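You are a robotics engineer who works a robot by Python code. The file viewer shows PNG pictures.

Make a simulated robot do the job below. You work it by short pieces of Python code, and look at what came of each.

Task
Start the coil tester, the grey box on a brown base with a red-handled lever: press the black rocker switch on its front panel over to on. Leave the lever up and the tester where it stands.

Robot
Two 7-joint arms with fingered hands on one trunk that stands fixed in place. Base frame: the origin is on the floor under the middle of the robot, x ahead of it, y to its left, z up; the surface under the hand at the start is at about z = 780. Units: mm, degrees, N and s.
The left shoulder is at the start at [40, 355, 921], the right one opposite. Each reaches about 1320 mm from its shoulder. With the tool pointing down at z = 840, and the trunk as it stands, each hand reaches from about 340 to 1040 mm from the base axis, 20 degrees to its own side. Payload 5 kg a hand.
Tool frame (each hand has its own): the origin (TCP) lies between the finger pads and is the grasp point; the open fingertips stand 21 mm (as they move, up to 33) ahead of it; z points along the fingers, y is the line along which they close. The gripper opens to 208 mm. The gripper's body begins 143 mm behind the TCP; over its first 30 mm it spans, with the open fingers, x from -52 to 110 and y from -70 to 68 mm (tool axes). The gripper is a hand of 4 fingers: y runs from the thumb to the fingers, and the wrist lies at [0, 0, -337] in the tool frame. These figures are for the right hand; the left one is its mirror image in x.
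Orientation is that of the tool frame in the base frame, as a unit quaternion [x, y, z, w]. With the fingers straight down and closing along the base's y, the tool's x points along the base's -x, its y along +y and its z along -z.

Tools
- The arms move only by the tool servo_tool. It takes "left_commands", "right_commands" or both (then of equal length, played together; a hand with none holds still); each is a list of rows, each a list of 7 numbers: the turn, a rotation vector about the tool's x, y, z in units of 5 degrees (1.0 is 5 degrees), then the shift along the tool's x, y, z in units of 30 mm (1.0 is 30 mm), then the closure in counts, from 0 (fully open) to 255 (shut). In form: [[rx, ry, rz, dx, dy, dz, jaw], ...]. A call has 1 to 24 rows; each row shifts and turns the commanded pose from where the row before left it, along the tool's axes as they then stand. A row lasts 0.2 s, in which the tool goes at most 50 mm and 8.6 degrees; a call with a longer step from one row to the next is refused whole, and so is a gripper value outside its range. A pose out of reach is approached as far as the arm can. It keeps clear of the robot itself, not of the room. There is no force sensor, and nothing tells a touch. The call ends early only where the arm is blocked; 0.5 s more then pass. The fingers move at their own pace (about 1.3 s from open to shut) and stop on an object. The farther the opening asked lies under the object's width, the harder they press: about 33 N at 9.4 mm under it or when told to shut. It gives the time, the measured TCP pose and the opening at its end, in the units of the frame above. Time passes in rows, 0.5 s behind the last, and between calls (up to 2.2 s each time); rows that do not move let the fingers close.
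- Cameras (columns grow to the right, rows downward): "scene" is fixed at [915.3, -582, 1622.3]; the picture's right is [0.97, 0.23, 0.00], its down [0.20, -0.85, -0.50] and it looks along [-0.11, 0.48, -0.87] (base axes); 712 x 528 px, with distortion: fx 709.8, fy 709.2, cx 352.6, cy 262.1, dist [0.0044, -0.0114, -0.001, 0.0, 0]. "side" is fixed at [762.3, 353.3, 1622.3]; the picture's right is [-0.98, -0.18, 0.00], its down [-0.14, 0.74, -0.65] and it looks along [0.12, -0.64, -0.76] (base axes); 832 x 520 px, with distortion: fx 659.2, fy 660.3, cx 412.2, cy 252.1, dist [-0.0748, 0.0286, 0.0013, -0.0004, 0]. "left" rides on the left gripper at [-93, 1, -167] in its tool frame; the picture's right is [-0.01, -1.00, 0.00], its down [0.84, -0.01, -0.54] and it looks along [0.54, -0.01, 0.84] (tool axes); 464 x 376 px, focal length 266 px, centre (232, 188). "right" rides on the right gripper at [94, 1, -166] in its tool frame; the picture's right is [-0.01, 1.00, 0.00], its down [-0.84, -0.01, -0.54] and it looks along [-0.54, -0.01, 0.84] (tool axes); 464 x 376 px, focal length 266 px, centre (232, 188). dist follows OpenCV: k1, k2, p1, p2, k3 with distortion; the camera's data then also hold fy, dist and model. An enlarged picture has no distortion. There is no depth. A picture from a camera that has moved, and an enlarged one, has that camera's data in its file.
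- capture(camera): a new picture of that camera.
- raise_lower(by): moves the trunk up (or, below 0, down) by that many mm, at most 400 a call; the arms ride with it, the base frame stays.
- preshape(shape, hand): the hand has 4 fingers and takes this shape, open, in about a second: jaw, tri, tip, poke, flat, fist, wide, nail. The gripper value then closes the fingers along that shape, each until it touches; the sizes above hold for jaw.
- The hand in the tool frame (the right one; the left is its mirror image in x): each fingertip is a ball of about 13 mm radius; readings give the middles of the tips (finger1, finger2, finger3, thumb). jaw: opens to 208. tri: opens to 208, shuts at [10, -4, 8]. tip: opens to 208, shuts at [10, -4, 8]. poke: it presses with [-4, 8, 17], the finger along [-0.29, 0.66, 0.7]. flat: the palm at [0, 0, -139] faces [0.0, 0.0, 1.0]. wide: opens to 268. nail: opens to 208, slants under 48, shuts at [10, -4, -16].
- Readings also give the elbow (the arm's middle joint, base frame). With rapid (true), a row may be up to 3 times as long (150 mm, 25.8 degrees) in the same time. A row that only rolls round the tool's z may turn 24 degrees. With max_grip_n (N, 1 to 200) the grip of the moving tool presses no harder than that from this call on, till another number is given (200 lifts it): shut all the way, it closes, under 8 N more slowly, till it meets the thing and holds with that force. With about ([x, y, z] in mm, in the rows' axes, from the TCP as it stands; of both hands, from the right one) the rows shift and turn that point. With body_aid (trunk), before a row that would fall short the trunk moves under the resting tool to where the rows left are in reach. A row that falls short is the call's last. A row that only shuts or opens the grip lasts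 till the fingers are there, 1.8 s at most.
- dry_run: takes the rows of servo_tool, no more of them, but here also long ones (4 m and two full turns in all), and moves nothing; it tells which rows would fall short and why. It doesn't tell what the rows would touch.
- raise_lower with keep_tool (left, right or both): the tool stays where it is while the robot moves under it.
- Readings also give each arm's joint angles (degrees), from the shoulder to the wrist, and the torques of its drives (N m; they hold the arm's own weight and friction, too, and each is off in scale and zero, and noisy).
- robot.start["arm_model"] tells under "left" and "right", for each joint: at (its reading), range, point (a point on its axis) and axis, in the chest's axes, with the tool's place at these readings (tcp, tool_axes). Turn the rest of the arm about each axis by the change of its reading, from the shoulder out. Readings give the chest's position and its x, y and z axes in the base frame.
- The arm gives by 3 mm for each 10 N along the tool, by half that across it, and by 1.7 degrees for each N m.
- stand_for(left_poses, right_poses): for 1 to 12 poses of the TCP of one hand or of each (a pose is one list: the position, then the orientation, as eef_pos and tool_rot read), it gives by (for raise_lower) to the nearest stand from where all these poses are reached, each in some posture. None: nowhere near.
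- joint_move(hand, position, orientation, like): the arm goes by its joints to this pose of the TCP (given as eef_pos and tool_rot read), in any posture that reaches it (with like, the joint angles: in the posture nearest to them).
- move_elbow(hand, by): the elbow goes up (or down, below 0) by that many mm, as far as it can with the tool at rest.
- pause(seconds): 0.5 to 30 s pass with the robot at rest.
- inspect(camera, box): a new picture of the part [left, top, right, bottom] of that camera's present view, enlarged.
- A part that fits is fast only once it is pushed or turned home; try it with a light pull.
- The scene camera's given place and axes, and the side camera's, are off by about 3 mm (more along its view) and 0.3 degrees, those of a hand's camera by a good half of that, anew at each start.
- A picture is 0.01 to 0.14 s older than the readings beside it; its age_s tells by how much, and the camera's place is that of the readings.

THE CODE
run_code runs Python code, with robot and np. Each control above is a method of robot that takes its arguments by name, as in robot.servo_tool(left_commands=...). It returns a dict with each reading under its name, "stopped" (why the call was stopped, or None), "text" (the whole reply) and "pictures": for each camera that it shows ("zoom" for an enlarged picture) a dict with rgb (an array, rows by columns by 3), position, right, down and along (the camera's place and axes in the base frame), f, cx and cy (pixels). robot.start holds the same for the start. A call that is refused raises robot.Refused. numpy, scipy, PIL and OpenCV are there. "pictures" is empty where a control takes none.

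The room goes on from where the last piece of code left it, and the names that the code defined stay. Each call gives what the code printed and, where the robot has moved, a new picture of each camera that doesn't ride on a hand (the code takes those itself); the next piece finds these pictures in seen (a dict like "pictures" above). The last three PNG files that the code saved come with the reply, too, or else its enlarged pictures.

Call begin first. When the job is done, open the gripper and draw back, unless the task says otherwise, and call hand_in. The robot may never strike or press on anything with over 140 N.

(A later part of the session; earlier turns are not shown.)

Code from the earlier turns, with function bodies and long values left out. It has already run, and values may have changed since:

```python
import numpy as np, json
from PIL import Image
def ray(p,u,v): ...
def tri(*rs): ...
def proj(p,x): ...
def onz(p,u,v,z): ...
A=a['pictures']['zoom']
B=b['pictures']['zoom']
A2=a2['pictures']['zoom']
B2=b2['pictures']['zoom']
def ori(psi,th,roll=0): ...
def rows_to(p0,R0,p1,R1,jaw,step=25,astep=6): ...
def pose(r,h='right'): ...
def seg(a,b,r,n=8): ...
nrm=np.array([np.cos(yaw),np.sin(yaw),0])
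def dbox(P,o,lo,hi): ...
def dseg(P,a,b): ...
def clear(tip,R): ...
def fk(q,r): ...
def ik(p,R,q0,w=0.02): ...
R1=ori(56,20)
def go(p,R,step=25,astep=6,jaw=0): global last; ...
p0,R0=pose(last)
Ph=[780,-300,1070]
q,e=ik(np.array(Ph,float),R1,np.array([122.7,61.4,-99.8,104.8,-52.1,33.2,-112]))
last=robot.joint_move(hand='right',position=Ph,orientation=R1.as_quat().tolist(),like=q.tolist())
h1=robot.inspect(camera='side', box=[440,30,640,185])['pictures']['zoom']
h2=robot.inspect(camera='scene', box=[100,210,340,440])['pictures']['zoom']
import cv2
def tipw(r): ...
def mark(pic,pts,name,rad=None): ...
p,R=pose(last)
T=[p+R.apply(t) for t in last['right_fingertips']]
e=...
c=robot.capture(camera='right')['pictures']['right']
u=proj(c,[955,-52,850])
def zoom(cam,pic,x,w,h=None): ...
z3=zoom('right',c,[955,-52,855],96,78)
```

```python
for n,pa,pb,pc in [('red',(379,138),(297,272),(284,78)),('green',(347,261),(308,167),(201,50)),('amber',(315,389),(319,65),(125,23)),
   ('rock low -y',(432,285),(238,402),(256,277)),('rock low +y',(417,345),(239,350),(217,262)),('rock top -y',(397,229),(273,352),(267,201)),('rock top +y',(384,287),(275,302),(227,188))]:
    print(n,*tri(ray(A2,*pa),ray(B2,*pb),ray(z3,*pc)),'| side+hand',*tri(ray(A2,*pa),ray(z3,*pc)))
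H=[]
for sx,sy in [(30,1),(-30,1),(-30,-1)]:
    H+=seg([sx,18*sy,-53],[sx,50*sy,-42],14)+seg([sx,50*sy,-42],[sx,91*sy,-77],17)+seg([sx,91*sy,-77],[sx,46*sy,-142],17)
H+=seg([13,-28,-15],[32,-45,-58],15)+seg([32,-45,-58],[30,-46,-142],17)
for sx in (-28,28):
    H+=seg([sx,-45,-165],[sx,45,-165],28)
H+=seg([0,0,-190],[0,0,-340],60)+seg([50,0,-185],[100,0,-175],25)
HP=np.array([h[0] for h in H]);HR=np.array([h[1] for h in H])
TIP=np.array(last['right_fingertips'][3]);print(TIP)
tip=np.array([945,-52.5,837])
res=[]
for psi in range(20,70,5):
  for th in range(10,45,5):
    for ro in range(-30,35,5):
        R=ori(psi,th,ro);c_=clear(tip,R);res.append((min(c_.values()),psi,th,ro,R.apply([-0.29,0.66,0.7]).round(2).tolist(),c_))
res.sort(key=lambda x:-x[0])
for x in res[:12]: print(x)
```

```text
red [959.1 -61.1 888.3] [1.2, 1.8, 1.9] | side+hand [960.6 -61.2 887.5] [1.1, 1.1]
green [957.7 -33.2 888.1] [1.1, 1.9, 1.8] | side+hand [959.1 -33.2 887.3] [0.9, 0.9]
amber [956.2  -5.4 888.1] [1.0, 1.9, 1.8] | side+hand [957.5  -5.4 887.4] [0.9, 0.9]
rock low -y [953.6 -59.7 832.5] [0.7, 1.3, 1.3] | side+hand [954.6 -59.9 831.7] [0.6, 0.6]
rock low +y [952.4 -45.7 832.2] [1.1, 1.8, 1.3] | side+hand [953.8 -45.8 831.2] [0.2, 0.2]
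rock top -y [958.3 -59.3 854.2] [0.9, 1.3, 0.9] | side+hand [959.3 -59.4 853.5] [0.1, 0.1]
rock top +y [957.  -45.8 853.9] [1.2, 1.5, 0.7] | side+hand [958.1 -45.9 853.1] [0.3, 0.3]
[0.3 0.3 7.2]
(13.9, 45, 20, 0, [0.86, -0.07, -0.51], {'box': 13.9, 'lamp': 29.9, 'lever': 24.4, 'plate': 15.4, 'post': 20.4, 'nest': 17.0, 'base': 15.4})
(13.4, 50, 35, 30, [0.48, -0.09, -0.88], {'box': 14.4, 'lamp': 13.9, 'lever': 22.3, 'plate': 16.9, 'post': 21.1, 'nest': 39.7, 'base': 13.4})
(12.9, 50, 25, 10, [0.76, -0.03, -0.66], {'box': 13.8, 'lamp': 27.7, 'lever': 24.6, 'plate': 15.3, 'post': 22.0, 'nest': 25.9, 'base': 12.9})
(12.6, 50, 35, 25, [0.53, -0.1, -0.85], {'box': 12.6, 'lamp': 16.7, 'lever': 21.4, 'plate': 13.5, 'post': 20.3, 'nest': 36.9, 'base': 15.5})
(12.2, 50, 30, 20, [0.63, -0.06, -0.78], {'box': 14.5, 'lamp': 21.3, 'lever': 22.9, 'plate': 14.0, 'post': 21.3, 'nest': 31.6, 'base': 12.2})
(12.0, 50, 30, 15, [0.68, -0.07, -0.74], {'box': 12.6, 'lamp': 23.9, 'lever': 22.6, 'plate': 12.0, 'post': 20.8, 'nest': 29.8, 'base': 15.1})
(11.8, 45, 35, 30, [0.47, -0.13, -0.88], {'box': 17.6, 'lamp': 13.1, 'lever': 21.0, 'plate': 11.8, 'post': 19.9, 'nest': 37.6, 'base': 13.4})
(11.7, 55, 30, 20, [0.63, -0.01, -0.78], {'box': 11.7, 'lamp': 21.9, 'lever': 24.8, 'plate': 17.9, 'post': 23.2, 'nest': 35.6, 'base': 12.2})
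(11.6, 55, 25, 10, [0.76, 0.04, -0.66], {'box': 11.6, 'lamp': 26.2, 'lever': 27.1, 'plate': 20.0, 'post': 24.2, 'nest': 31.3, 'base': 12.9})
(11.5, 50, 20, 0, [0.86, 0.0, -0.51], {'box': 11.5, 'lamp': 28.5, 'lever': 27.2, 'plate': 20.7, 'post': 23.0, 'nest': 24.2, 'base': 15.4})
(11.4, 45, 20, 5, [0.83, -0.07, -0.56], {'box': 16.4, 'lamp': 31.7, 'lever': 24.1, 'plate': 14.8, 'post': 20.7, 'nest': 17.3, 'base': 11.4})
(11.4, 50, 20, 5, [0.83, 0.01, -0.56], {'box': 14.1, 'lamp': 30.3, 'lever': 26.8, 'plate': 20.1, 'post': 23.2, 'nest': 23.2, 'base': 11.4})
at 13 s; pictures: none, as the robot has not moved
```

```python
R1=ori(46,21)
last=robot.pause(seconds=0.5);print(pose(last)[0],tipw(last))
t0=tipw(last);W=[t0,np.array([880,-110,860.]),np.array([921,-54.8,837.])]
for i in range(2):
    for s in (0.25,.5,.75,1): print(clear(W[i]+(W[i+1]-W[i])*s,R1))
print(clear(np.array([947,-53,834.5]),R1))
def gotip(t,R=None,**k):
    R=R1 if R is None else R
    go(np.array(t)-R.apply(TIP),R,**k);print('tip',tipw(last),last['right_fingertips'][3])
gotip(W[1],step=15)
last=robot.pause(seconds=0.5);print(tipw(last))
gotip(W[2],step=8)
last=robot.pause(seconds=0.5);print(tipw(last))
def look():
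    global s1,s2,s3
    s1=robot.inspect(camera='side', box=[285,335,385,425])['pictures']['zoom']
    s2=robot.inspect(camera='scene', box=[420,165,530,255])['pictures']['zoom']
    s3=robot.capture(camera='right')['pictures']['right']
    mark(s1,[tipw(last)],'a.png',13);mark(s2,[tipw(last)],'b.png',13);Image.fromarray(s3['rgb']).resize((928,752),Image.LANCZOS).save('c.png')
look()
```

```text
[ 816.7 -168.1  902.1] [ 821.9 -163.2  900.9]
{'box': 155.3, 'lamp': 155.9, 'lever': 143.3, 'plate': 124.1, 'post': 174.6, 'nest': 138.1, 'base': 70.0}
{'box': 135.7, 'lamp': 136.0, 'lever': 127.7, 'plate': 105.1, 'post': 152.7, 'nest': 119.9, 'base': 59.8}
{'box': 115.8, 'lamp': 116.7, 'lever': 112.0, 'plate': 87.2, 'post': 130.8, 'nest': 102.0, 'base': 49.6}
{'box': 96.2, 'lamp': 98.5, 'lever': 96.4, 'plate': 71.0, 'post': 109.1, 'nest': 82.3, 'base': 39.3}
{'box': 79.1, 'lamp': 85.1, 'lever': 81.2, 'plate': 56.7, 'post': 91.0, 'nest': 65.6, 'base': 33.6}
{'box': 62.0, 'lamp': 72.6, 'lever': 66.1, 'plate': 44.0, 'post': 73.1, 'nest': 49.6, 'base': 27.8}
{'box': 44.9, 'lamp': 55.3, 'lever': 50.9, 'plate': 33.4, 'post': 55.2, 'nest': 34.7, 'base': 22.1}
{'box': 27.9, 'lamp': 38.6, 'lever': 35.9, 'plate': 23.3, 'post': 37.4, 'nest': 20.0, 'base': 16.3}
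{'box': 12.7, 'lamp': 28.6, 'lever': 25.0, 'plate': 16.3, 'post': 19.5, 'nest': 18.4, 'base': 13.8}
at [ 875.7 -116.   862.6] err [ 0.7 -1.3  0.3] ang 0.32 stopped None q [136.7, 39.3, -138.5, 110.6, -20.0, -7.0, -132.0] elbow [361.7, -657.6, 1176.3]
tip [ 880.6 -111.3  860.3] [0.3, 0.3, 7.2]
[ 880.5 -111.2  860.3]
at [916.9 -59.6 839.2] err [ 0.9 -0.1 -0.1] ang 0.13 stopped None q [131.0, 32.1, -135.6, 103.8, -19.9, -8.8, -130.2] elbow [414.4, -603.1, 1163.3]
tip [921.9 -54.9 836.9] [0.3, 0.3, 7.2]
[921.9 -55.1 836.8]
at 19 s; pictures: scene, side, a.png, b.png, c.png
```

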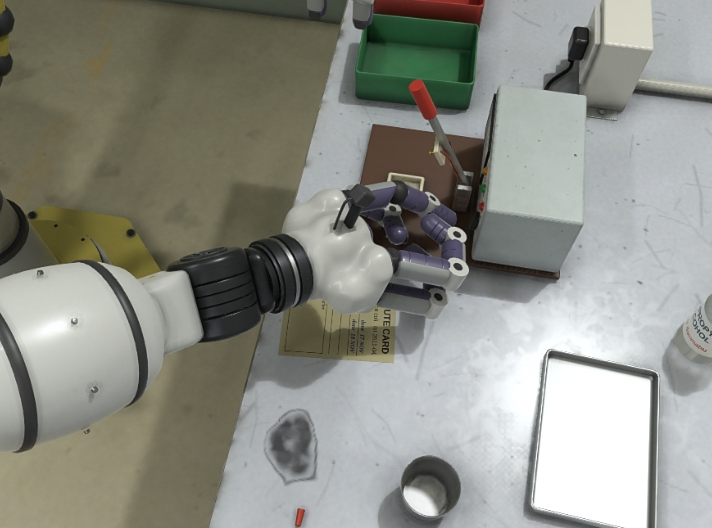

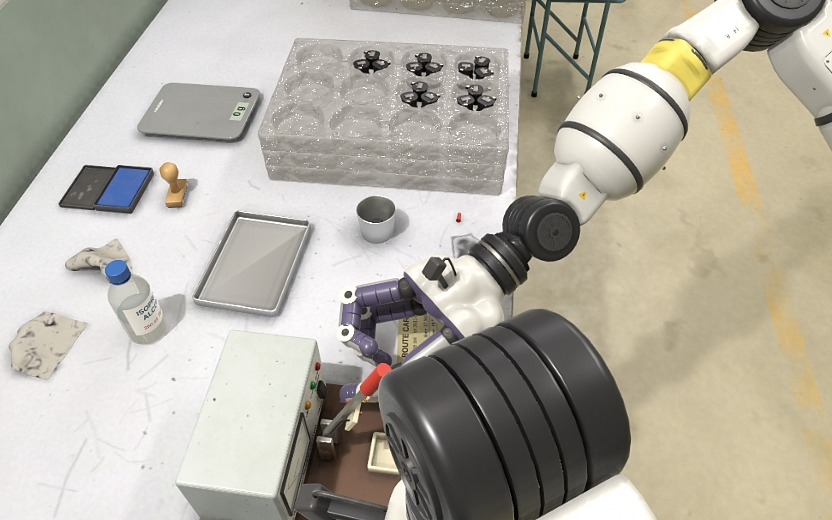

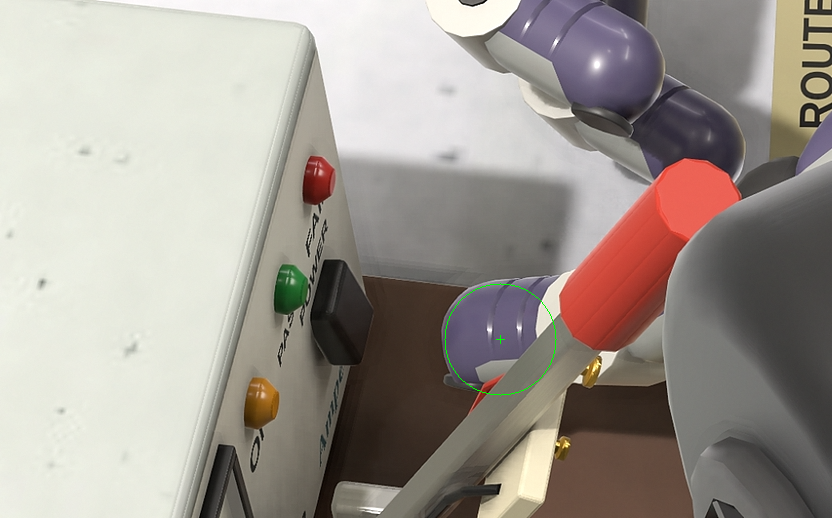

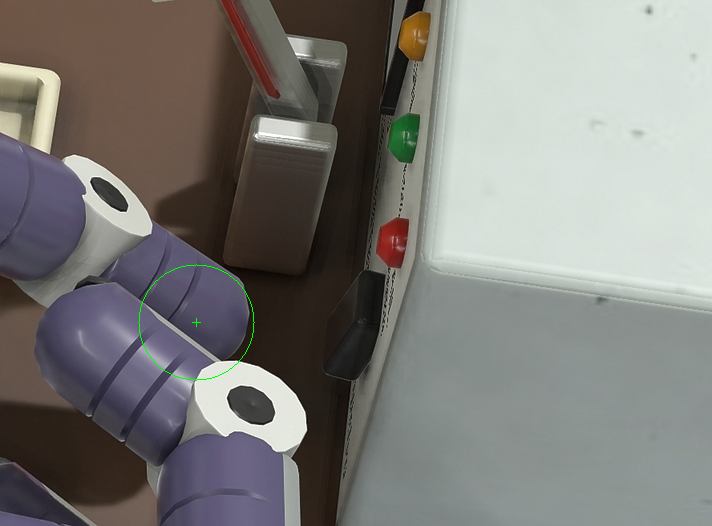

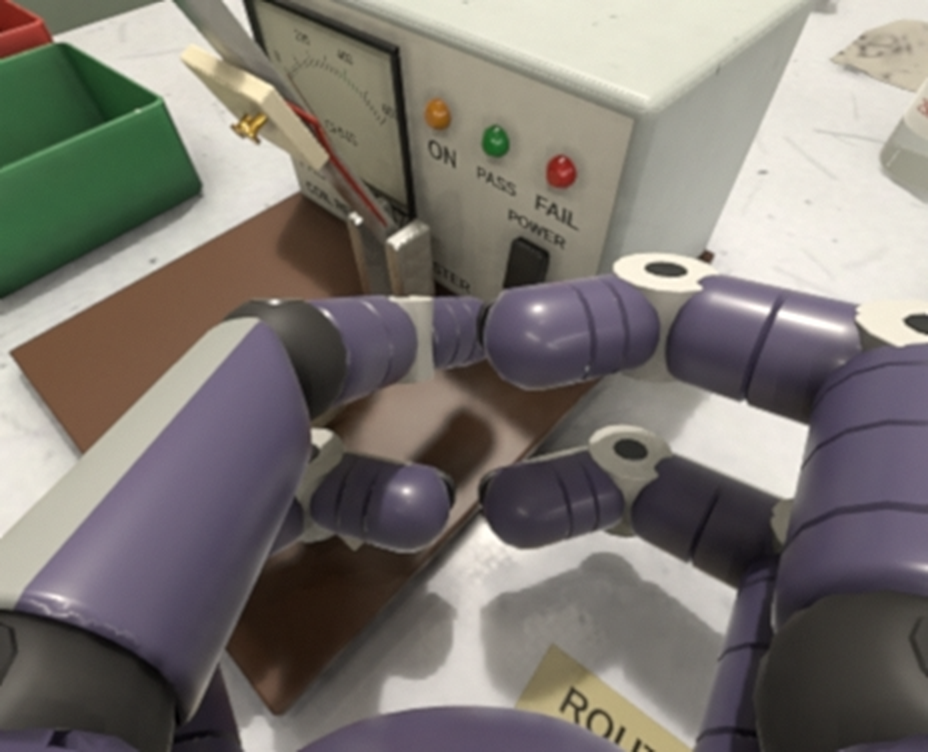

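```python
tt,e=tri(ray(s1,498,335),ray(s2,192,309));print(tt,e,tipw(last),tipw(last)-tt)
rk=[tri(ray(A2,*pa),ray(B2,*pb))[0] for pa,pb in [((432,285),(238,402)),((417,345),(239,350)),((397,229),(273,352)),((384,287),(275,302))]]
off=tipw(last)-tt
low=(rk[0]+rk[1])/2+off;top=(rk[2]+rk[3])/2+off;print(low,top)
gotip(np.array([936.5,-53.8,834.7]),step=5)
last=robot.pause(seconds=0.5);print(tipw(last),last['right_joint torques'])
look()
```

```text
[921.1 -54.1 840.5] [0.8, 0.8] [921.9 -55.1 836.8] [ 0.8 -1.  -3.7]
[953.3 -53.  829. ] [958.2 -53.1 850.9]
at [932.6 -58.5 838. ] err [1.1 0.  1. ] ang 0.18 stopped None q [129.6, 31.6, -134.6, 101.5, -20.5, -7.5, -130.0] elbow [423.1, -600.0, 1154.4]
tip [937.5 -53.8 835.7] [0.3, 0.3, 7.2]
[937.6 -53.5 835.6] [56.0, -4.6, 24.14, -17.0, -0.18, -5.02, -0.2]
at 20 s; pictures: scene, side, a.png, b.png, c.png
```

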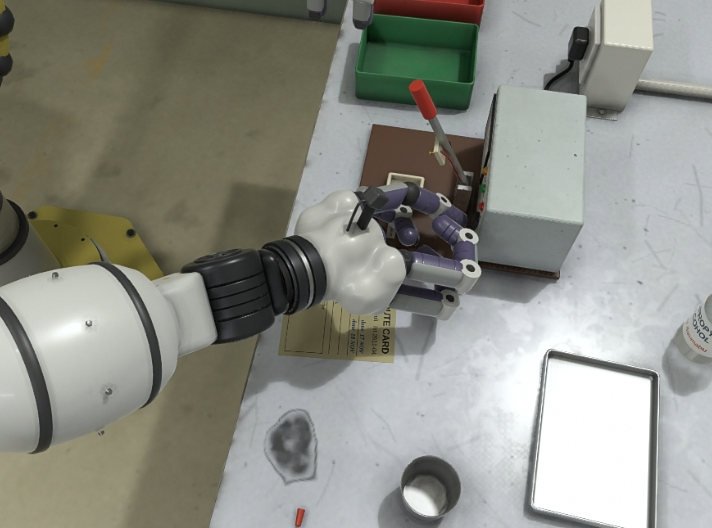

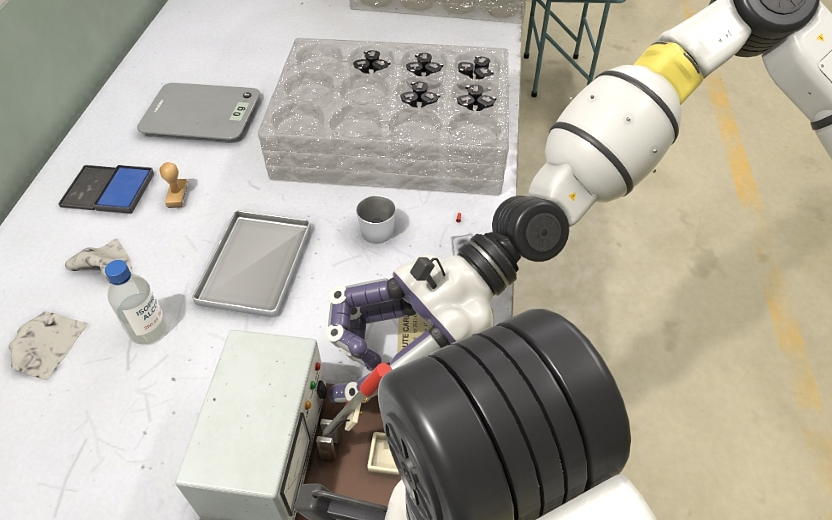

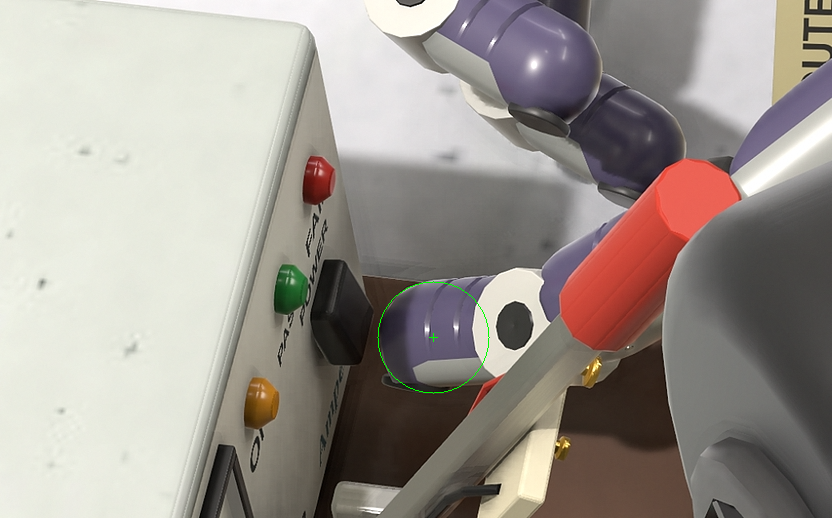

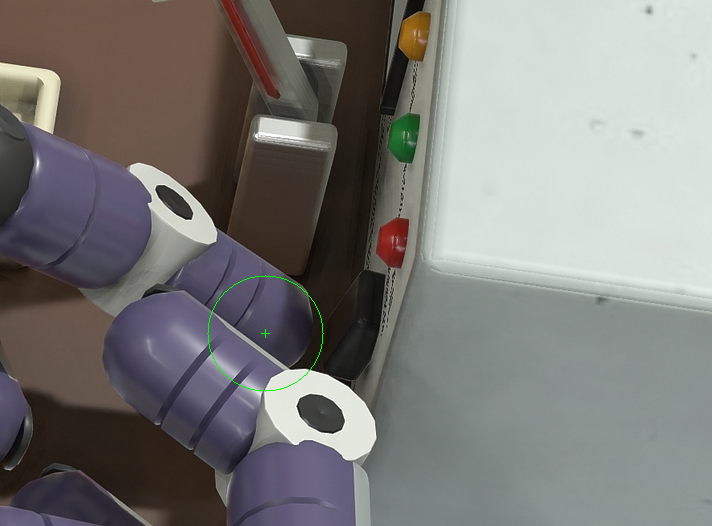

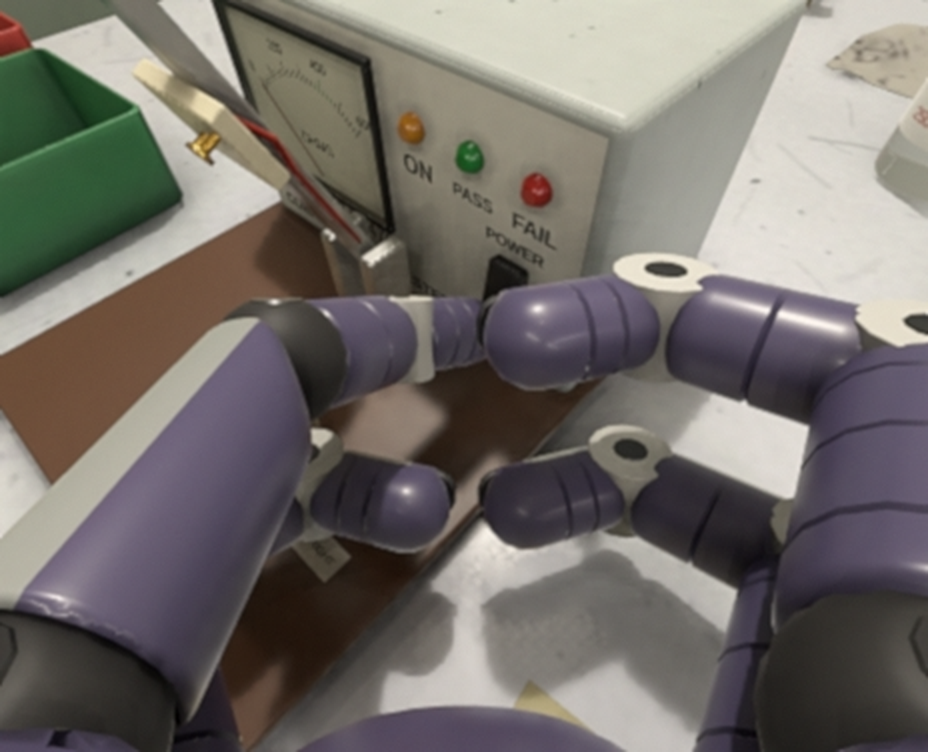

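```python
def shift(d,n=1,wait=0.5):
    global last
    dl=R1.inv().apply(np.array(d,float))/n/30
    last=robot.servo_tool(right_commands=[[0,0,0,*map(float,dl),0]]*n+[[0,0,0,0,0,0,0]])
    print('tip',tipw(last),'thumb',last['right_fingertips'][3],'tcp',last['right_eef_pos'],last['stopped'],last['right_joint torques'])
shift([0,0,-3],2)
shift(nrm*3,3)
shift(nrm*3,3)
look()
```

```text
tip [937.4 -54.  832.1] thumb [0.3, 0.3, 7.2] tcp [932.4, -58.7, 834.4] None [55.71, -4.06, 25.64, -16.33, -0.35, -5.0, -0.07]
tip [939.  -54.3 831.8] thumb [0.3, 0.3, 7.2] tcp [934.0, -59.0, 834.1] None [56.93, -5.24, 22.71, -16.24, -0.27, -4.86, -0.34]
tip [943.4 -52.7 831.2] thumb [0.1, -0.1, 8.8] tcp [937.7, -58.7, 834.3] None [58.08, -3.88, 24.86, -16.24, -0.14, -5.32, -0.22]
at 23 s; pictures: scene, side, a.png, b.png, c.png
```

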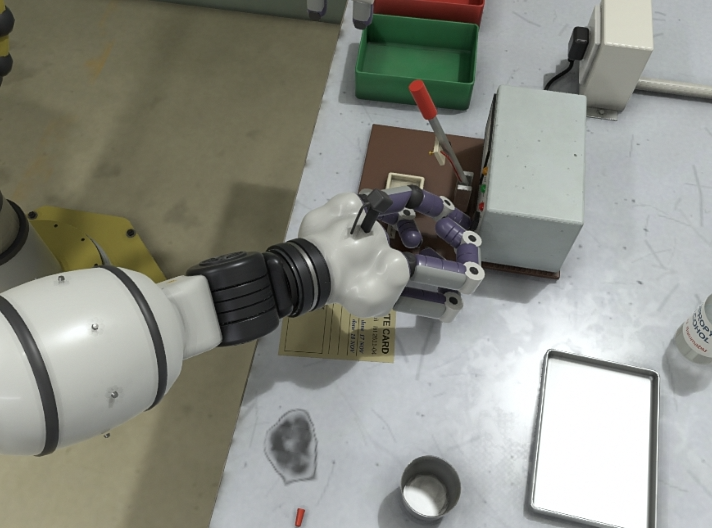

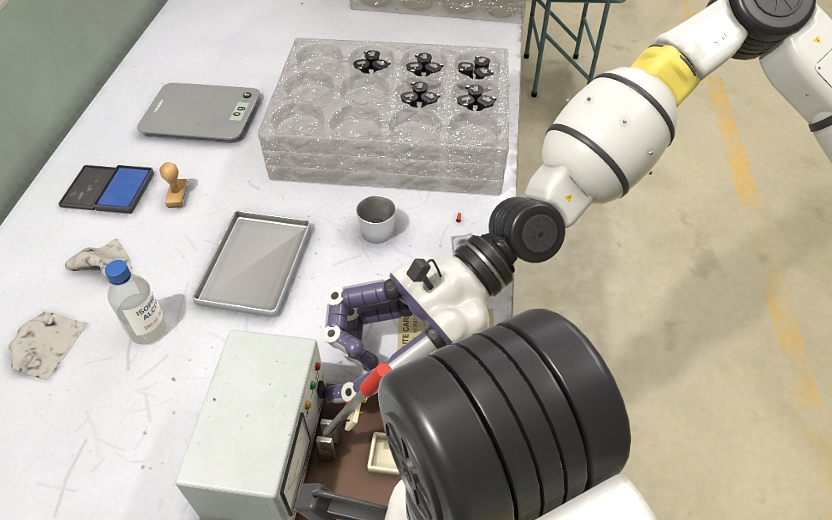

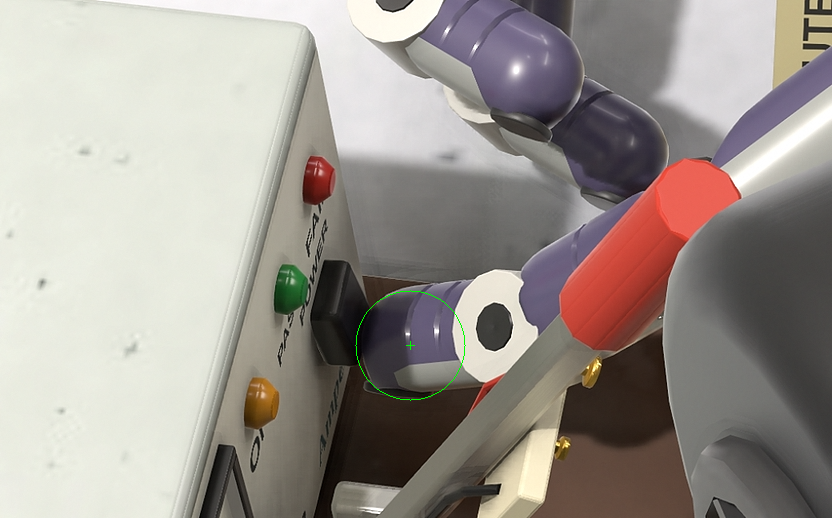

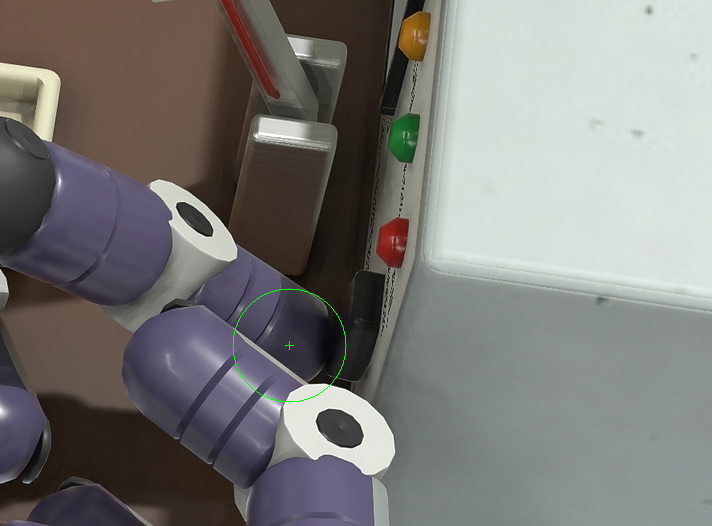

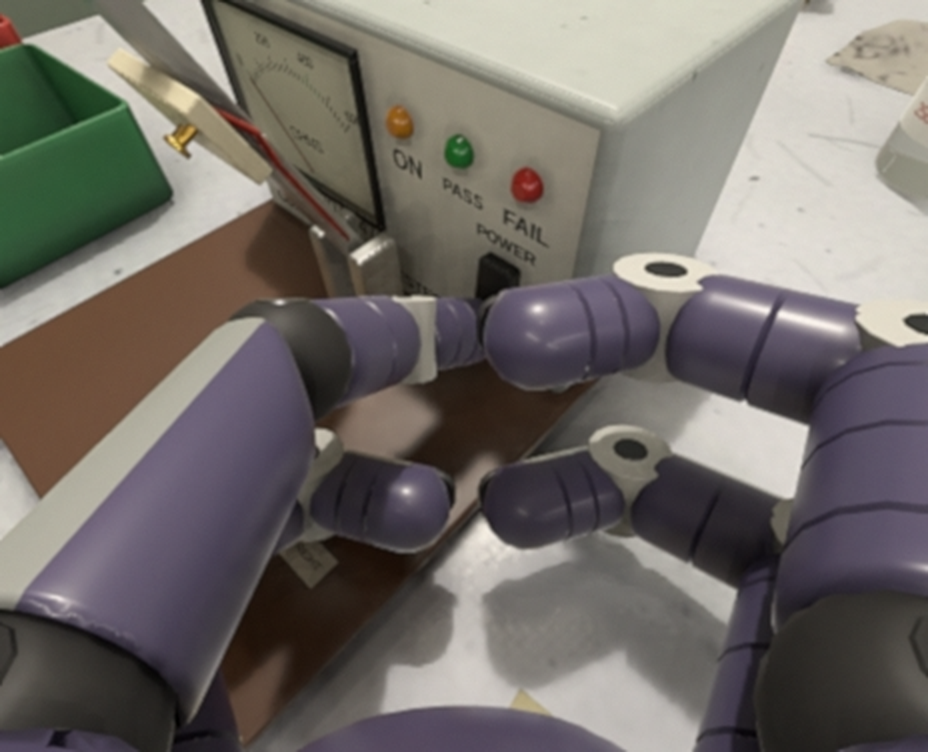

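```python
shift(nrm*2.5+np.array([0,-0.3,0.4]),3)
look()
```

```text
tip [944.  -52.3 832.3] thumb [0.4, -1.1, 7.7] tcp [939.7, -58.3, 834.7] None [58.3, -3.33, 24.59, -16.28, 0.17, -5.59, -0.32]
at 24 s; pictures: scene, side, a.png, b.png, c.png
```

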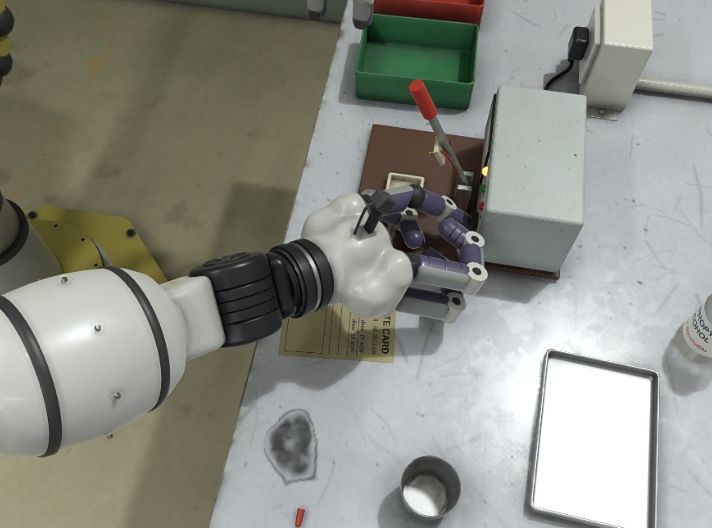

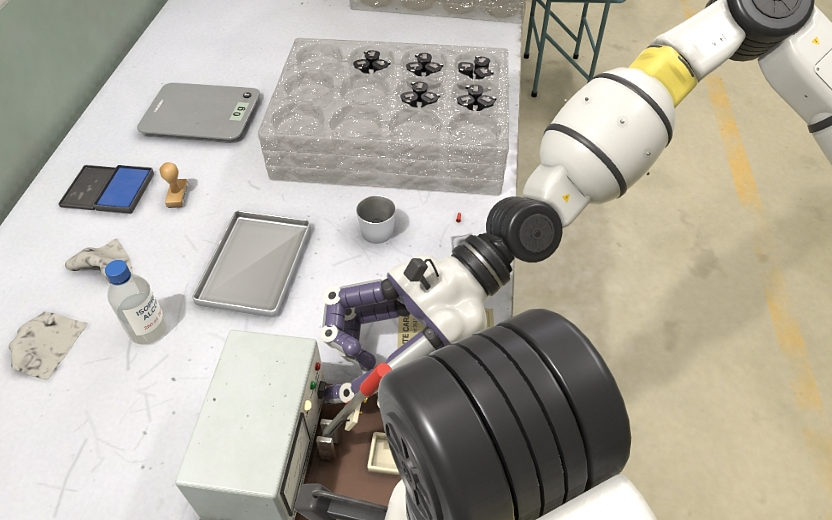

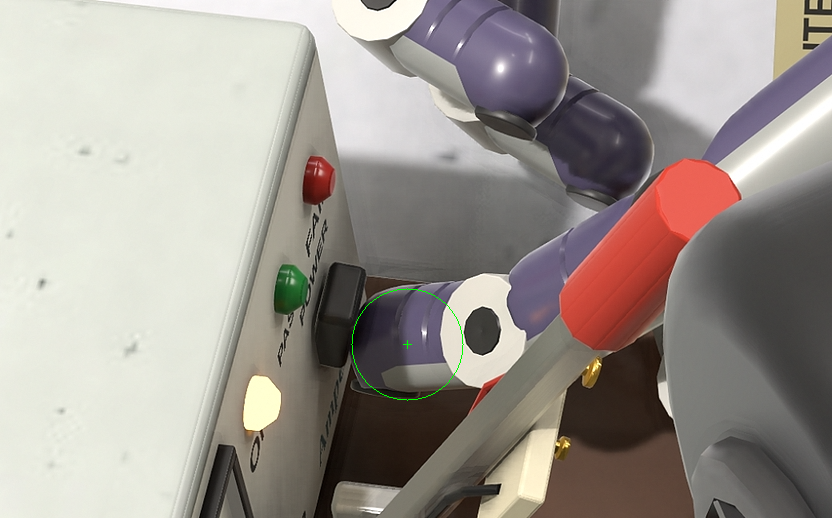

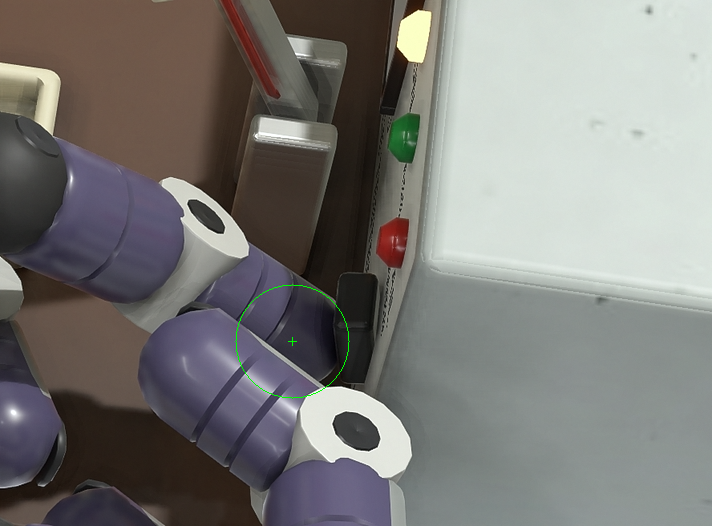

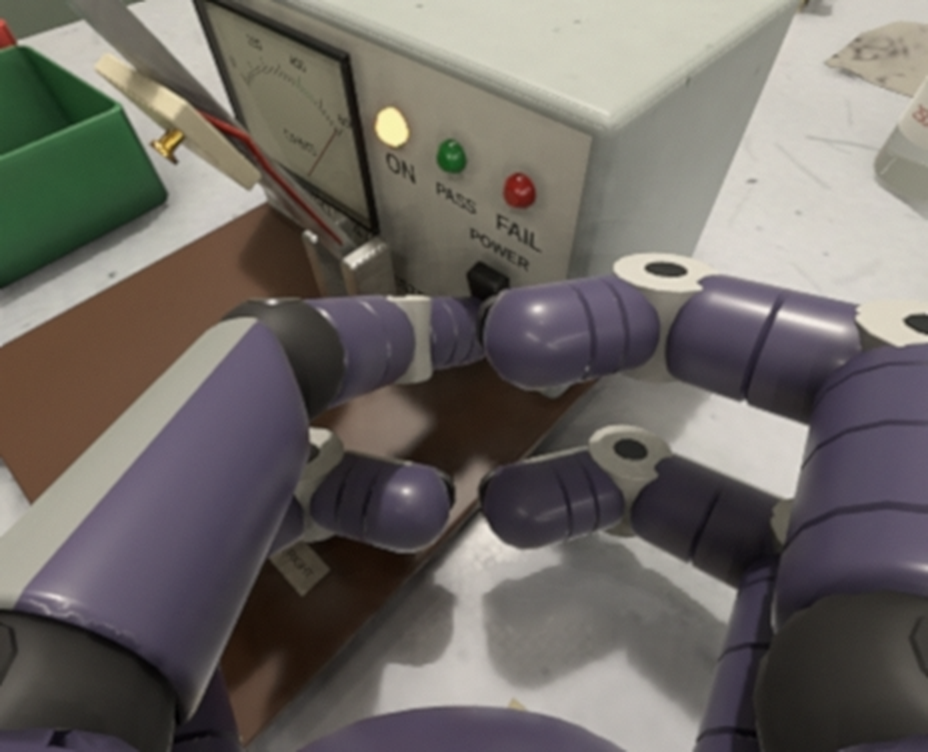

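```python
shift(-nrm*24,6)
gotip([880,-110,860],step=12)
gotip([820,-165,902],step=20)
last=robot.pause(seconds=1)
c=robot.capture(camera='right')['pictures']['right']
z4=zoom('right',c,[955,-30,865],130,105);Image.fromarray(z4['rgb']).save('a.png')
```

```text
tip [924.2 -56.3 832.2] thumb [0.1, 0.2, 8.4] tcp [918.6, -61.8, 835.1] None [54.7, -5.17, 23.3, -15.89, -0.28, -4.45, -0.17]
at [ 873.7 -113.5  862.2] err [-1.3  1.2 -0.1] ang 0.43 stopped None q [136.1, 39.4, -137.8, 110.5, -17.2, -6.9, -135.2] elbow [364.2, -661.2, 1171.1]
tip [ 879.3 -107.9  859.3] [0.1, 0.2, 8.4]
at [ 816.  -168.8  904.8] err [1.  0.9 0.5] ang 0.28 stopped None q [148.1, 45.5, -145.0, 118.1, -16.9, -3.9, -134.6] elbow [287.5, -705.9, 1204.0]
tip [ 821.6 -163.3  901.9] [0.1, 0.2, 8.4]
at 30 s; pictures: scene, side, a.png
```

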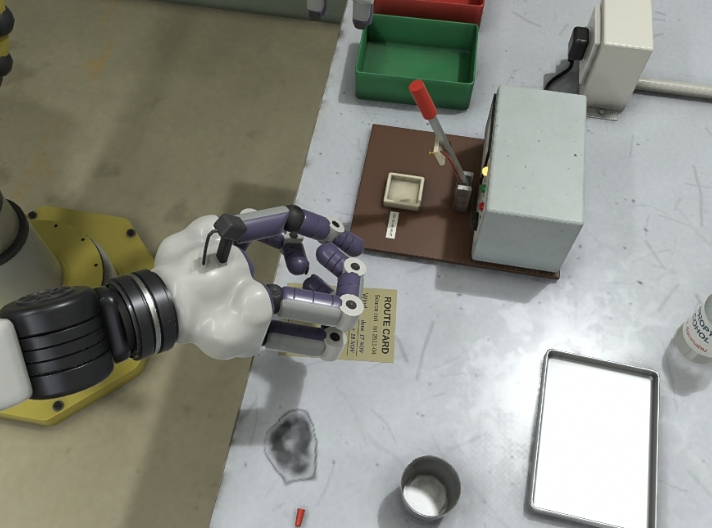

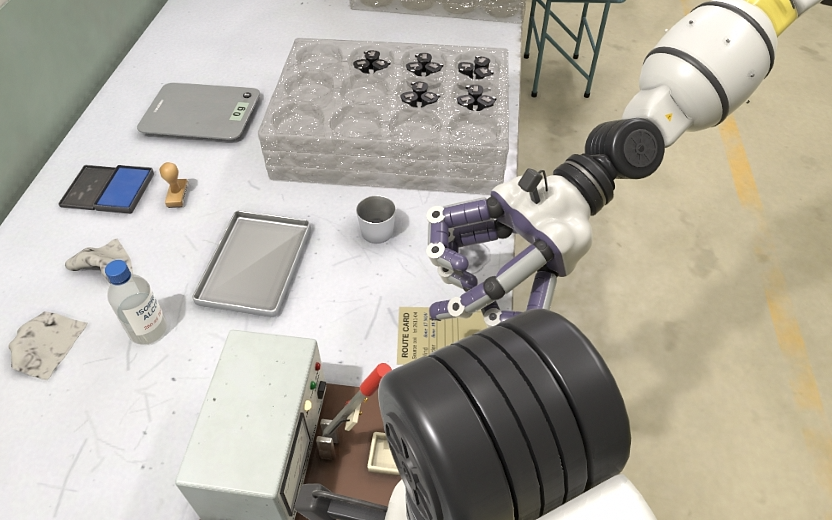

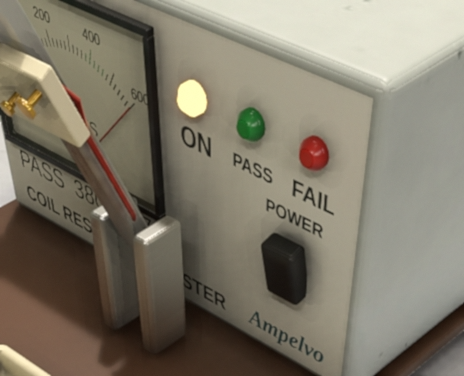

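```python
go(np.array([775,-280,1020.]),ori(50,18),step=20)
last=robot.preshape(shape='jaw',hand='right');print(last['right_gripper_width'],last['right_shape'])
last=robot.pause(seconds=3)
fa=robot.inspect(camera='side', box=[250,330,410,520])['pictures']['zoom']
fb=robot.inspect(camera='scene', box=[390,70,560,290])['pictures']['zoom']
Image.fromarray(np.hstack([B['rgb'],fb['rgb']])).save('b.png')
Image.fromarray(np.hstack([A['rgb'],fa['rgb']])).save('a.png')
```

```text
at [ 774.5 -281.3 1020.1] err [-0.5 -1.3  0.1] ang 0.31 stopped None q [158.2, 62.1, -143.1, 114.9, -28.8, 18.0, -127.5] elbow [182.6, -793.7, 1138.7]
203.8 jaw
at 36 s; pictures: scene, side, b.png, a.png
```

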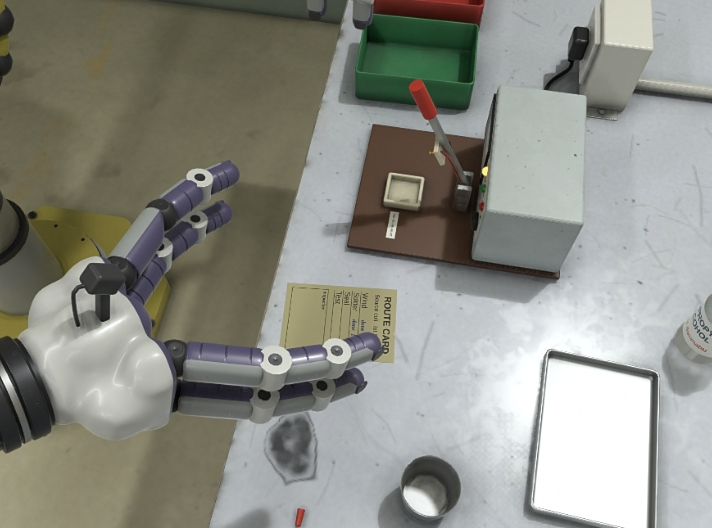

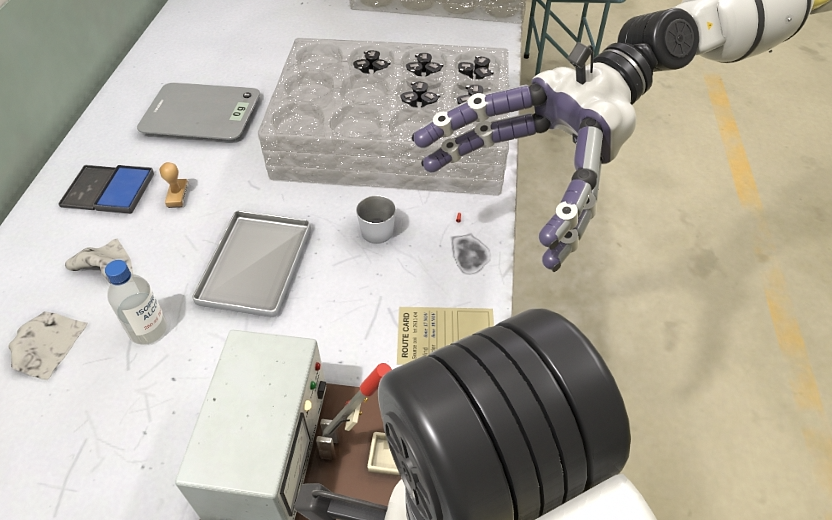

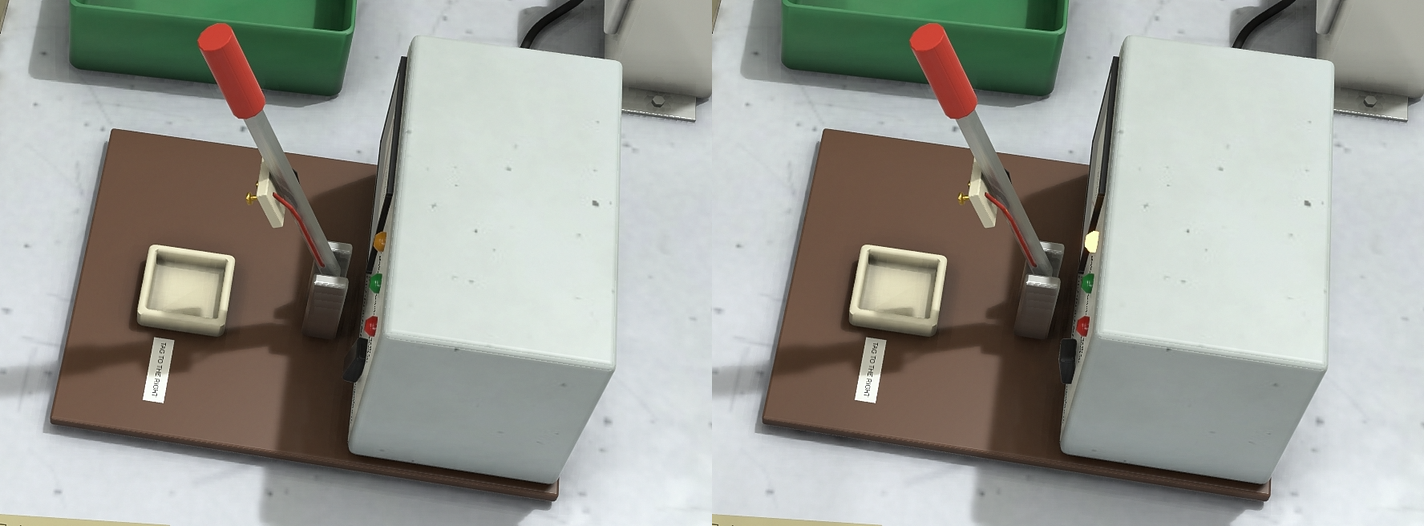

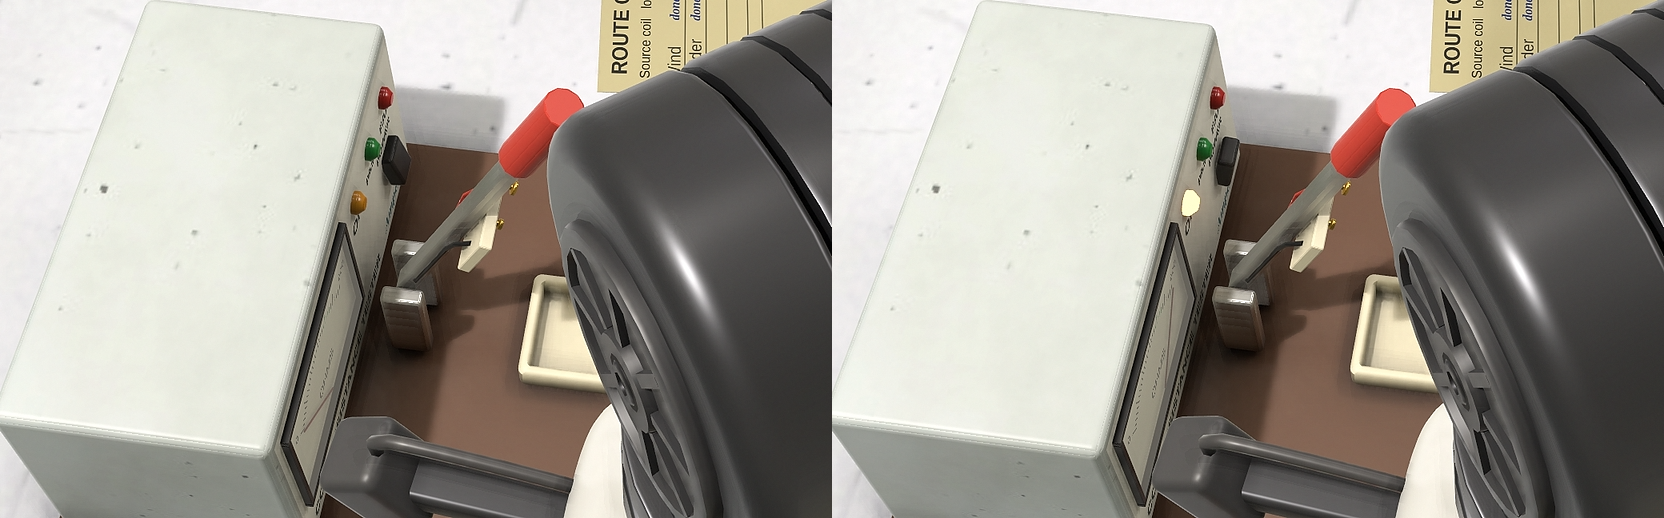

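Request:
hand_in()

```text
Handed in.
```

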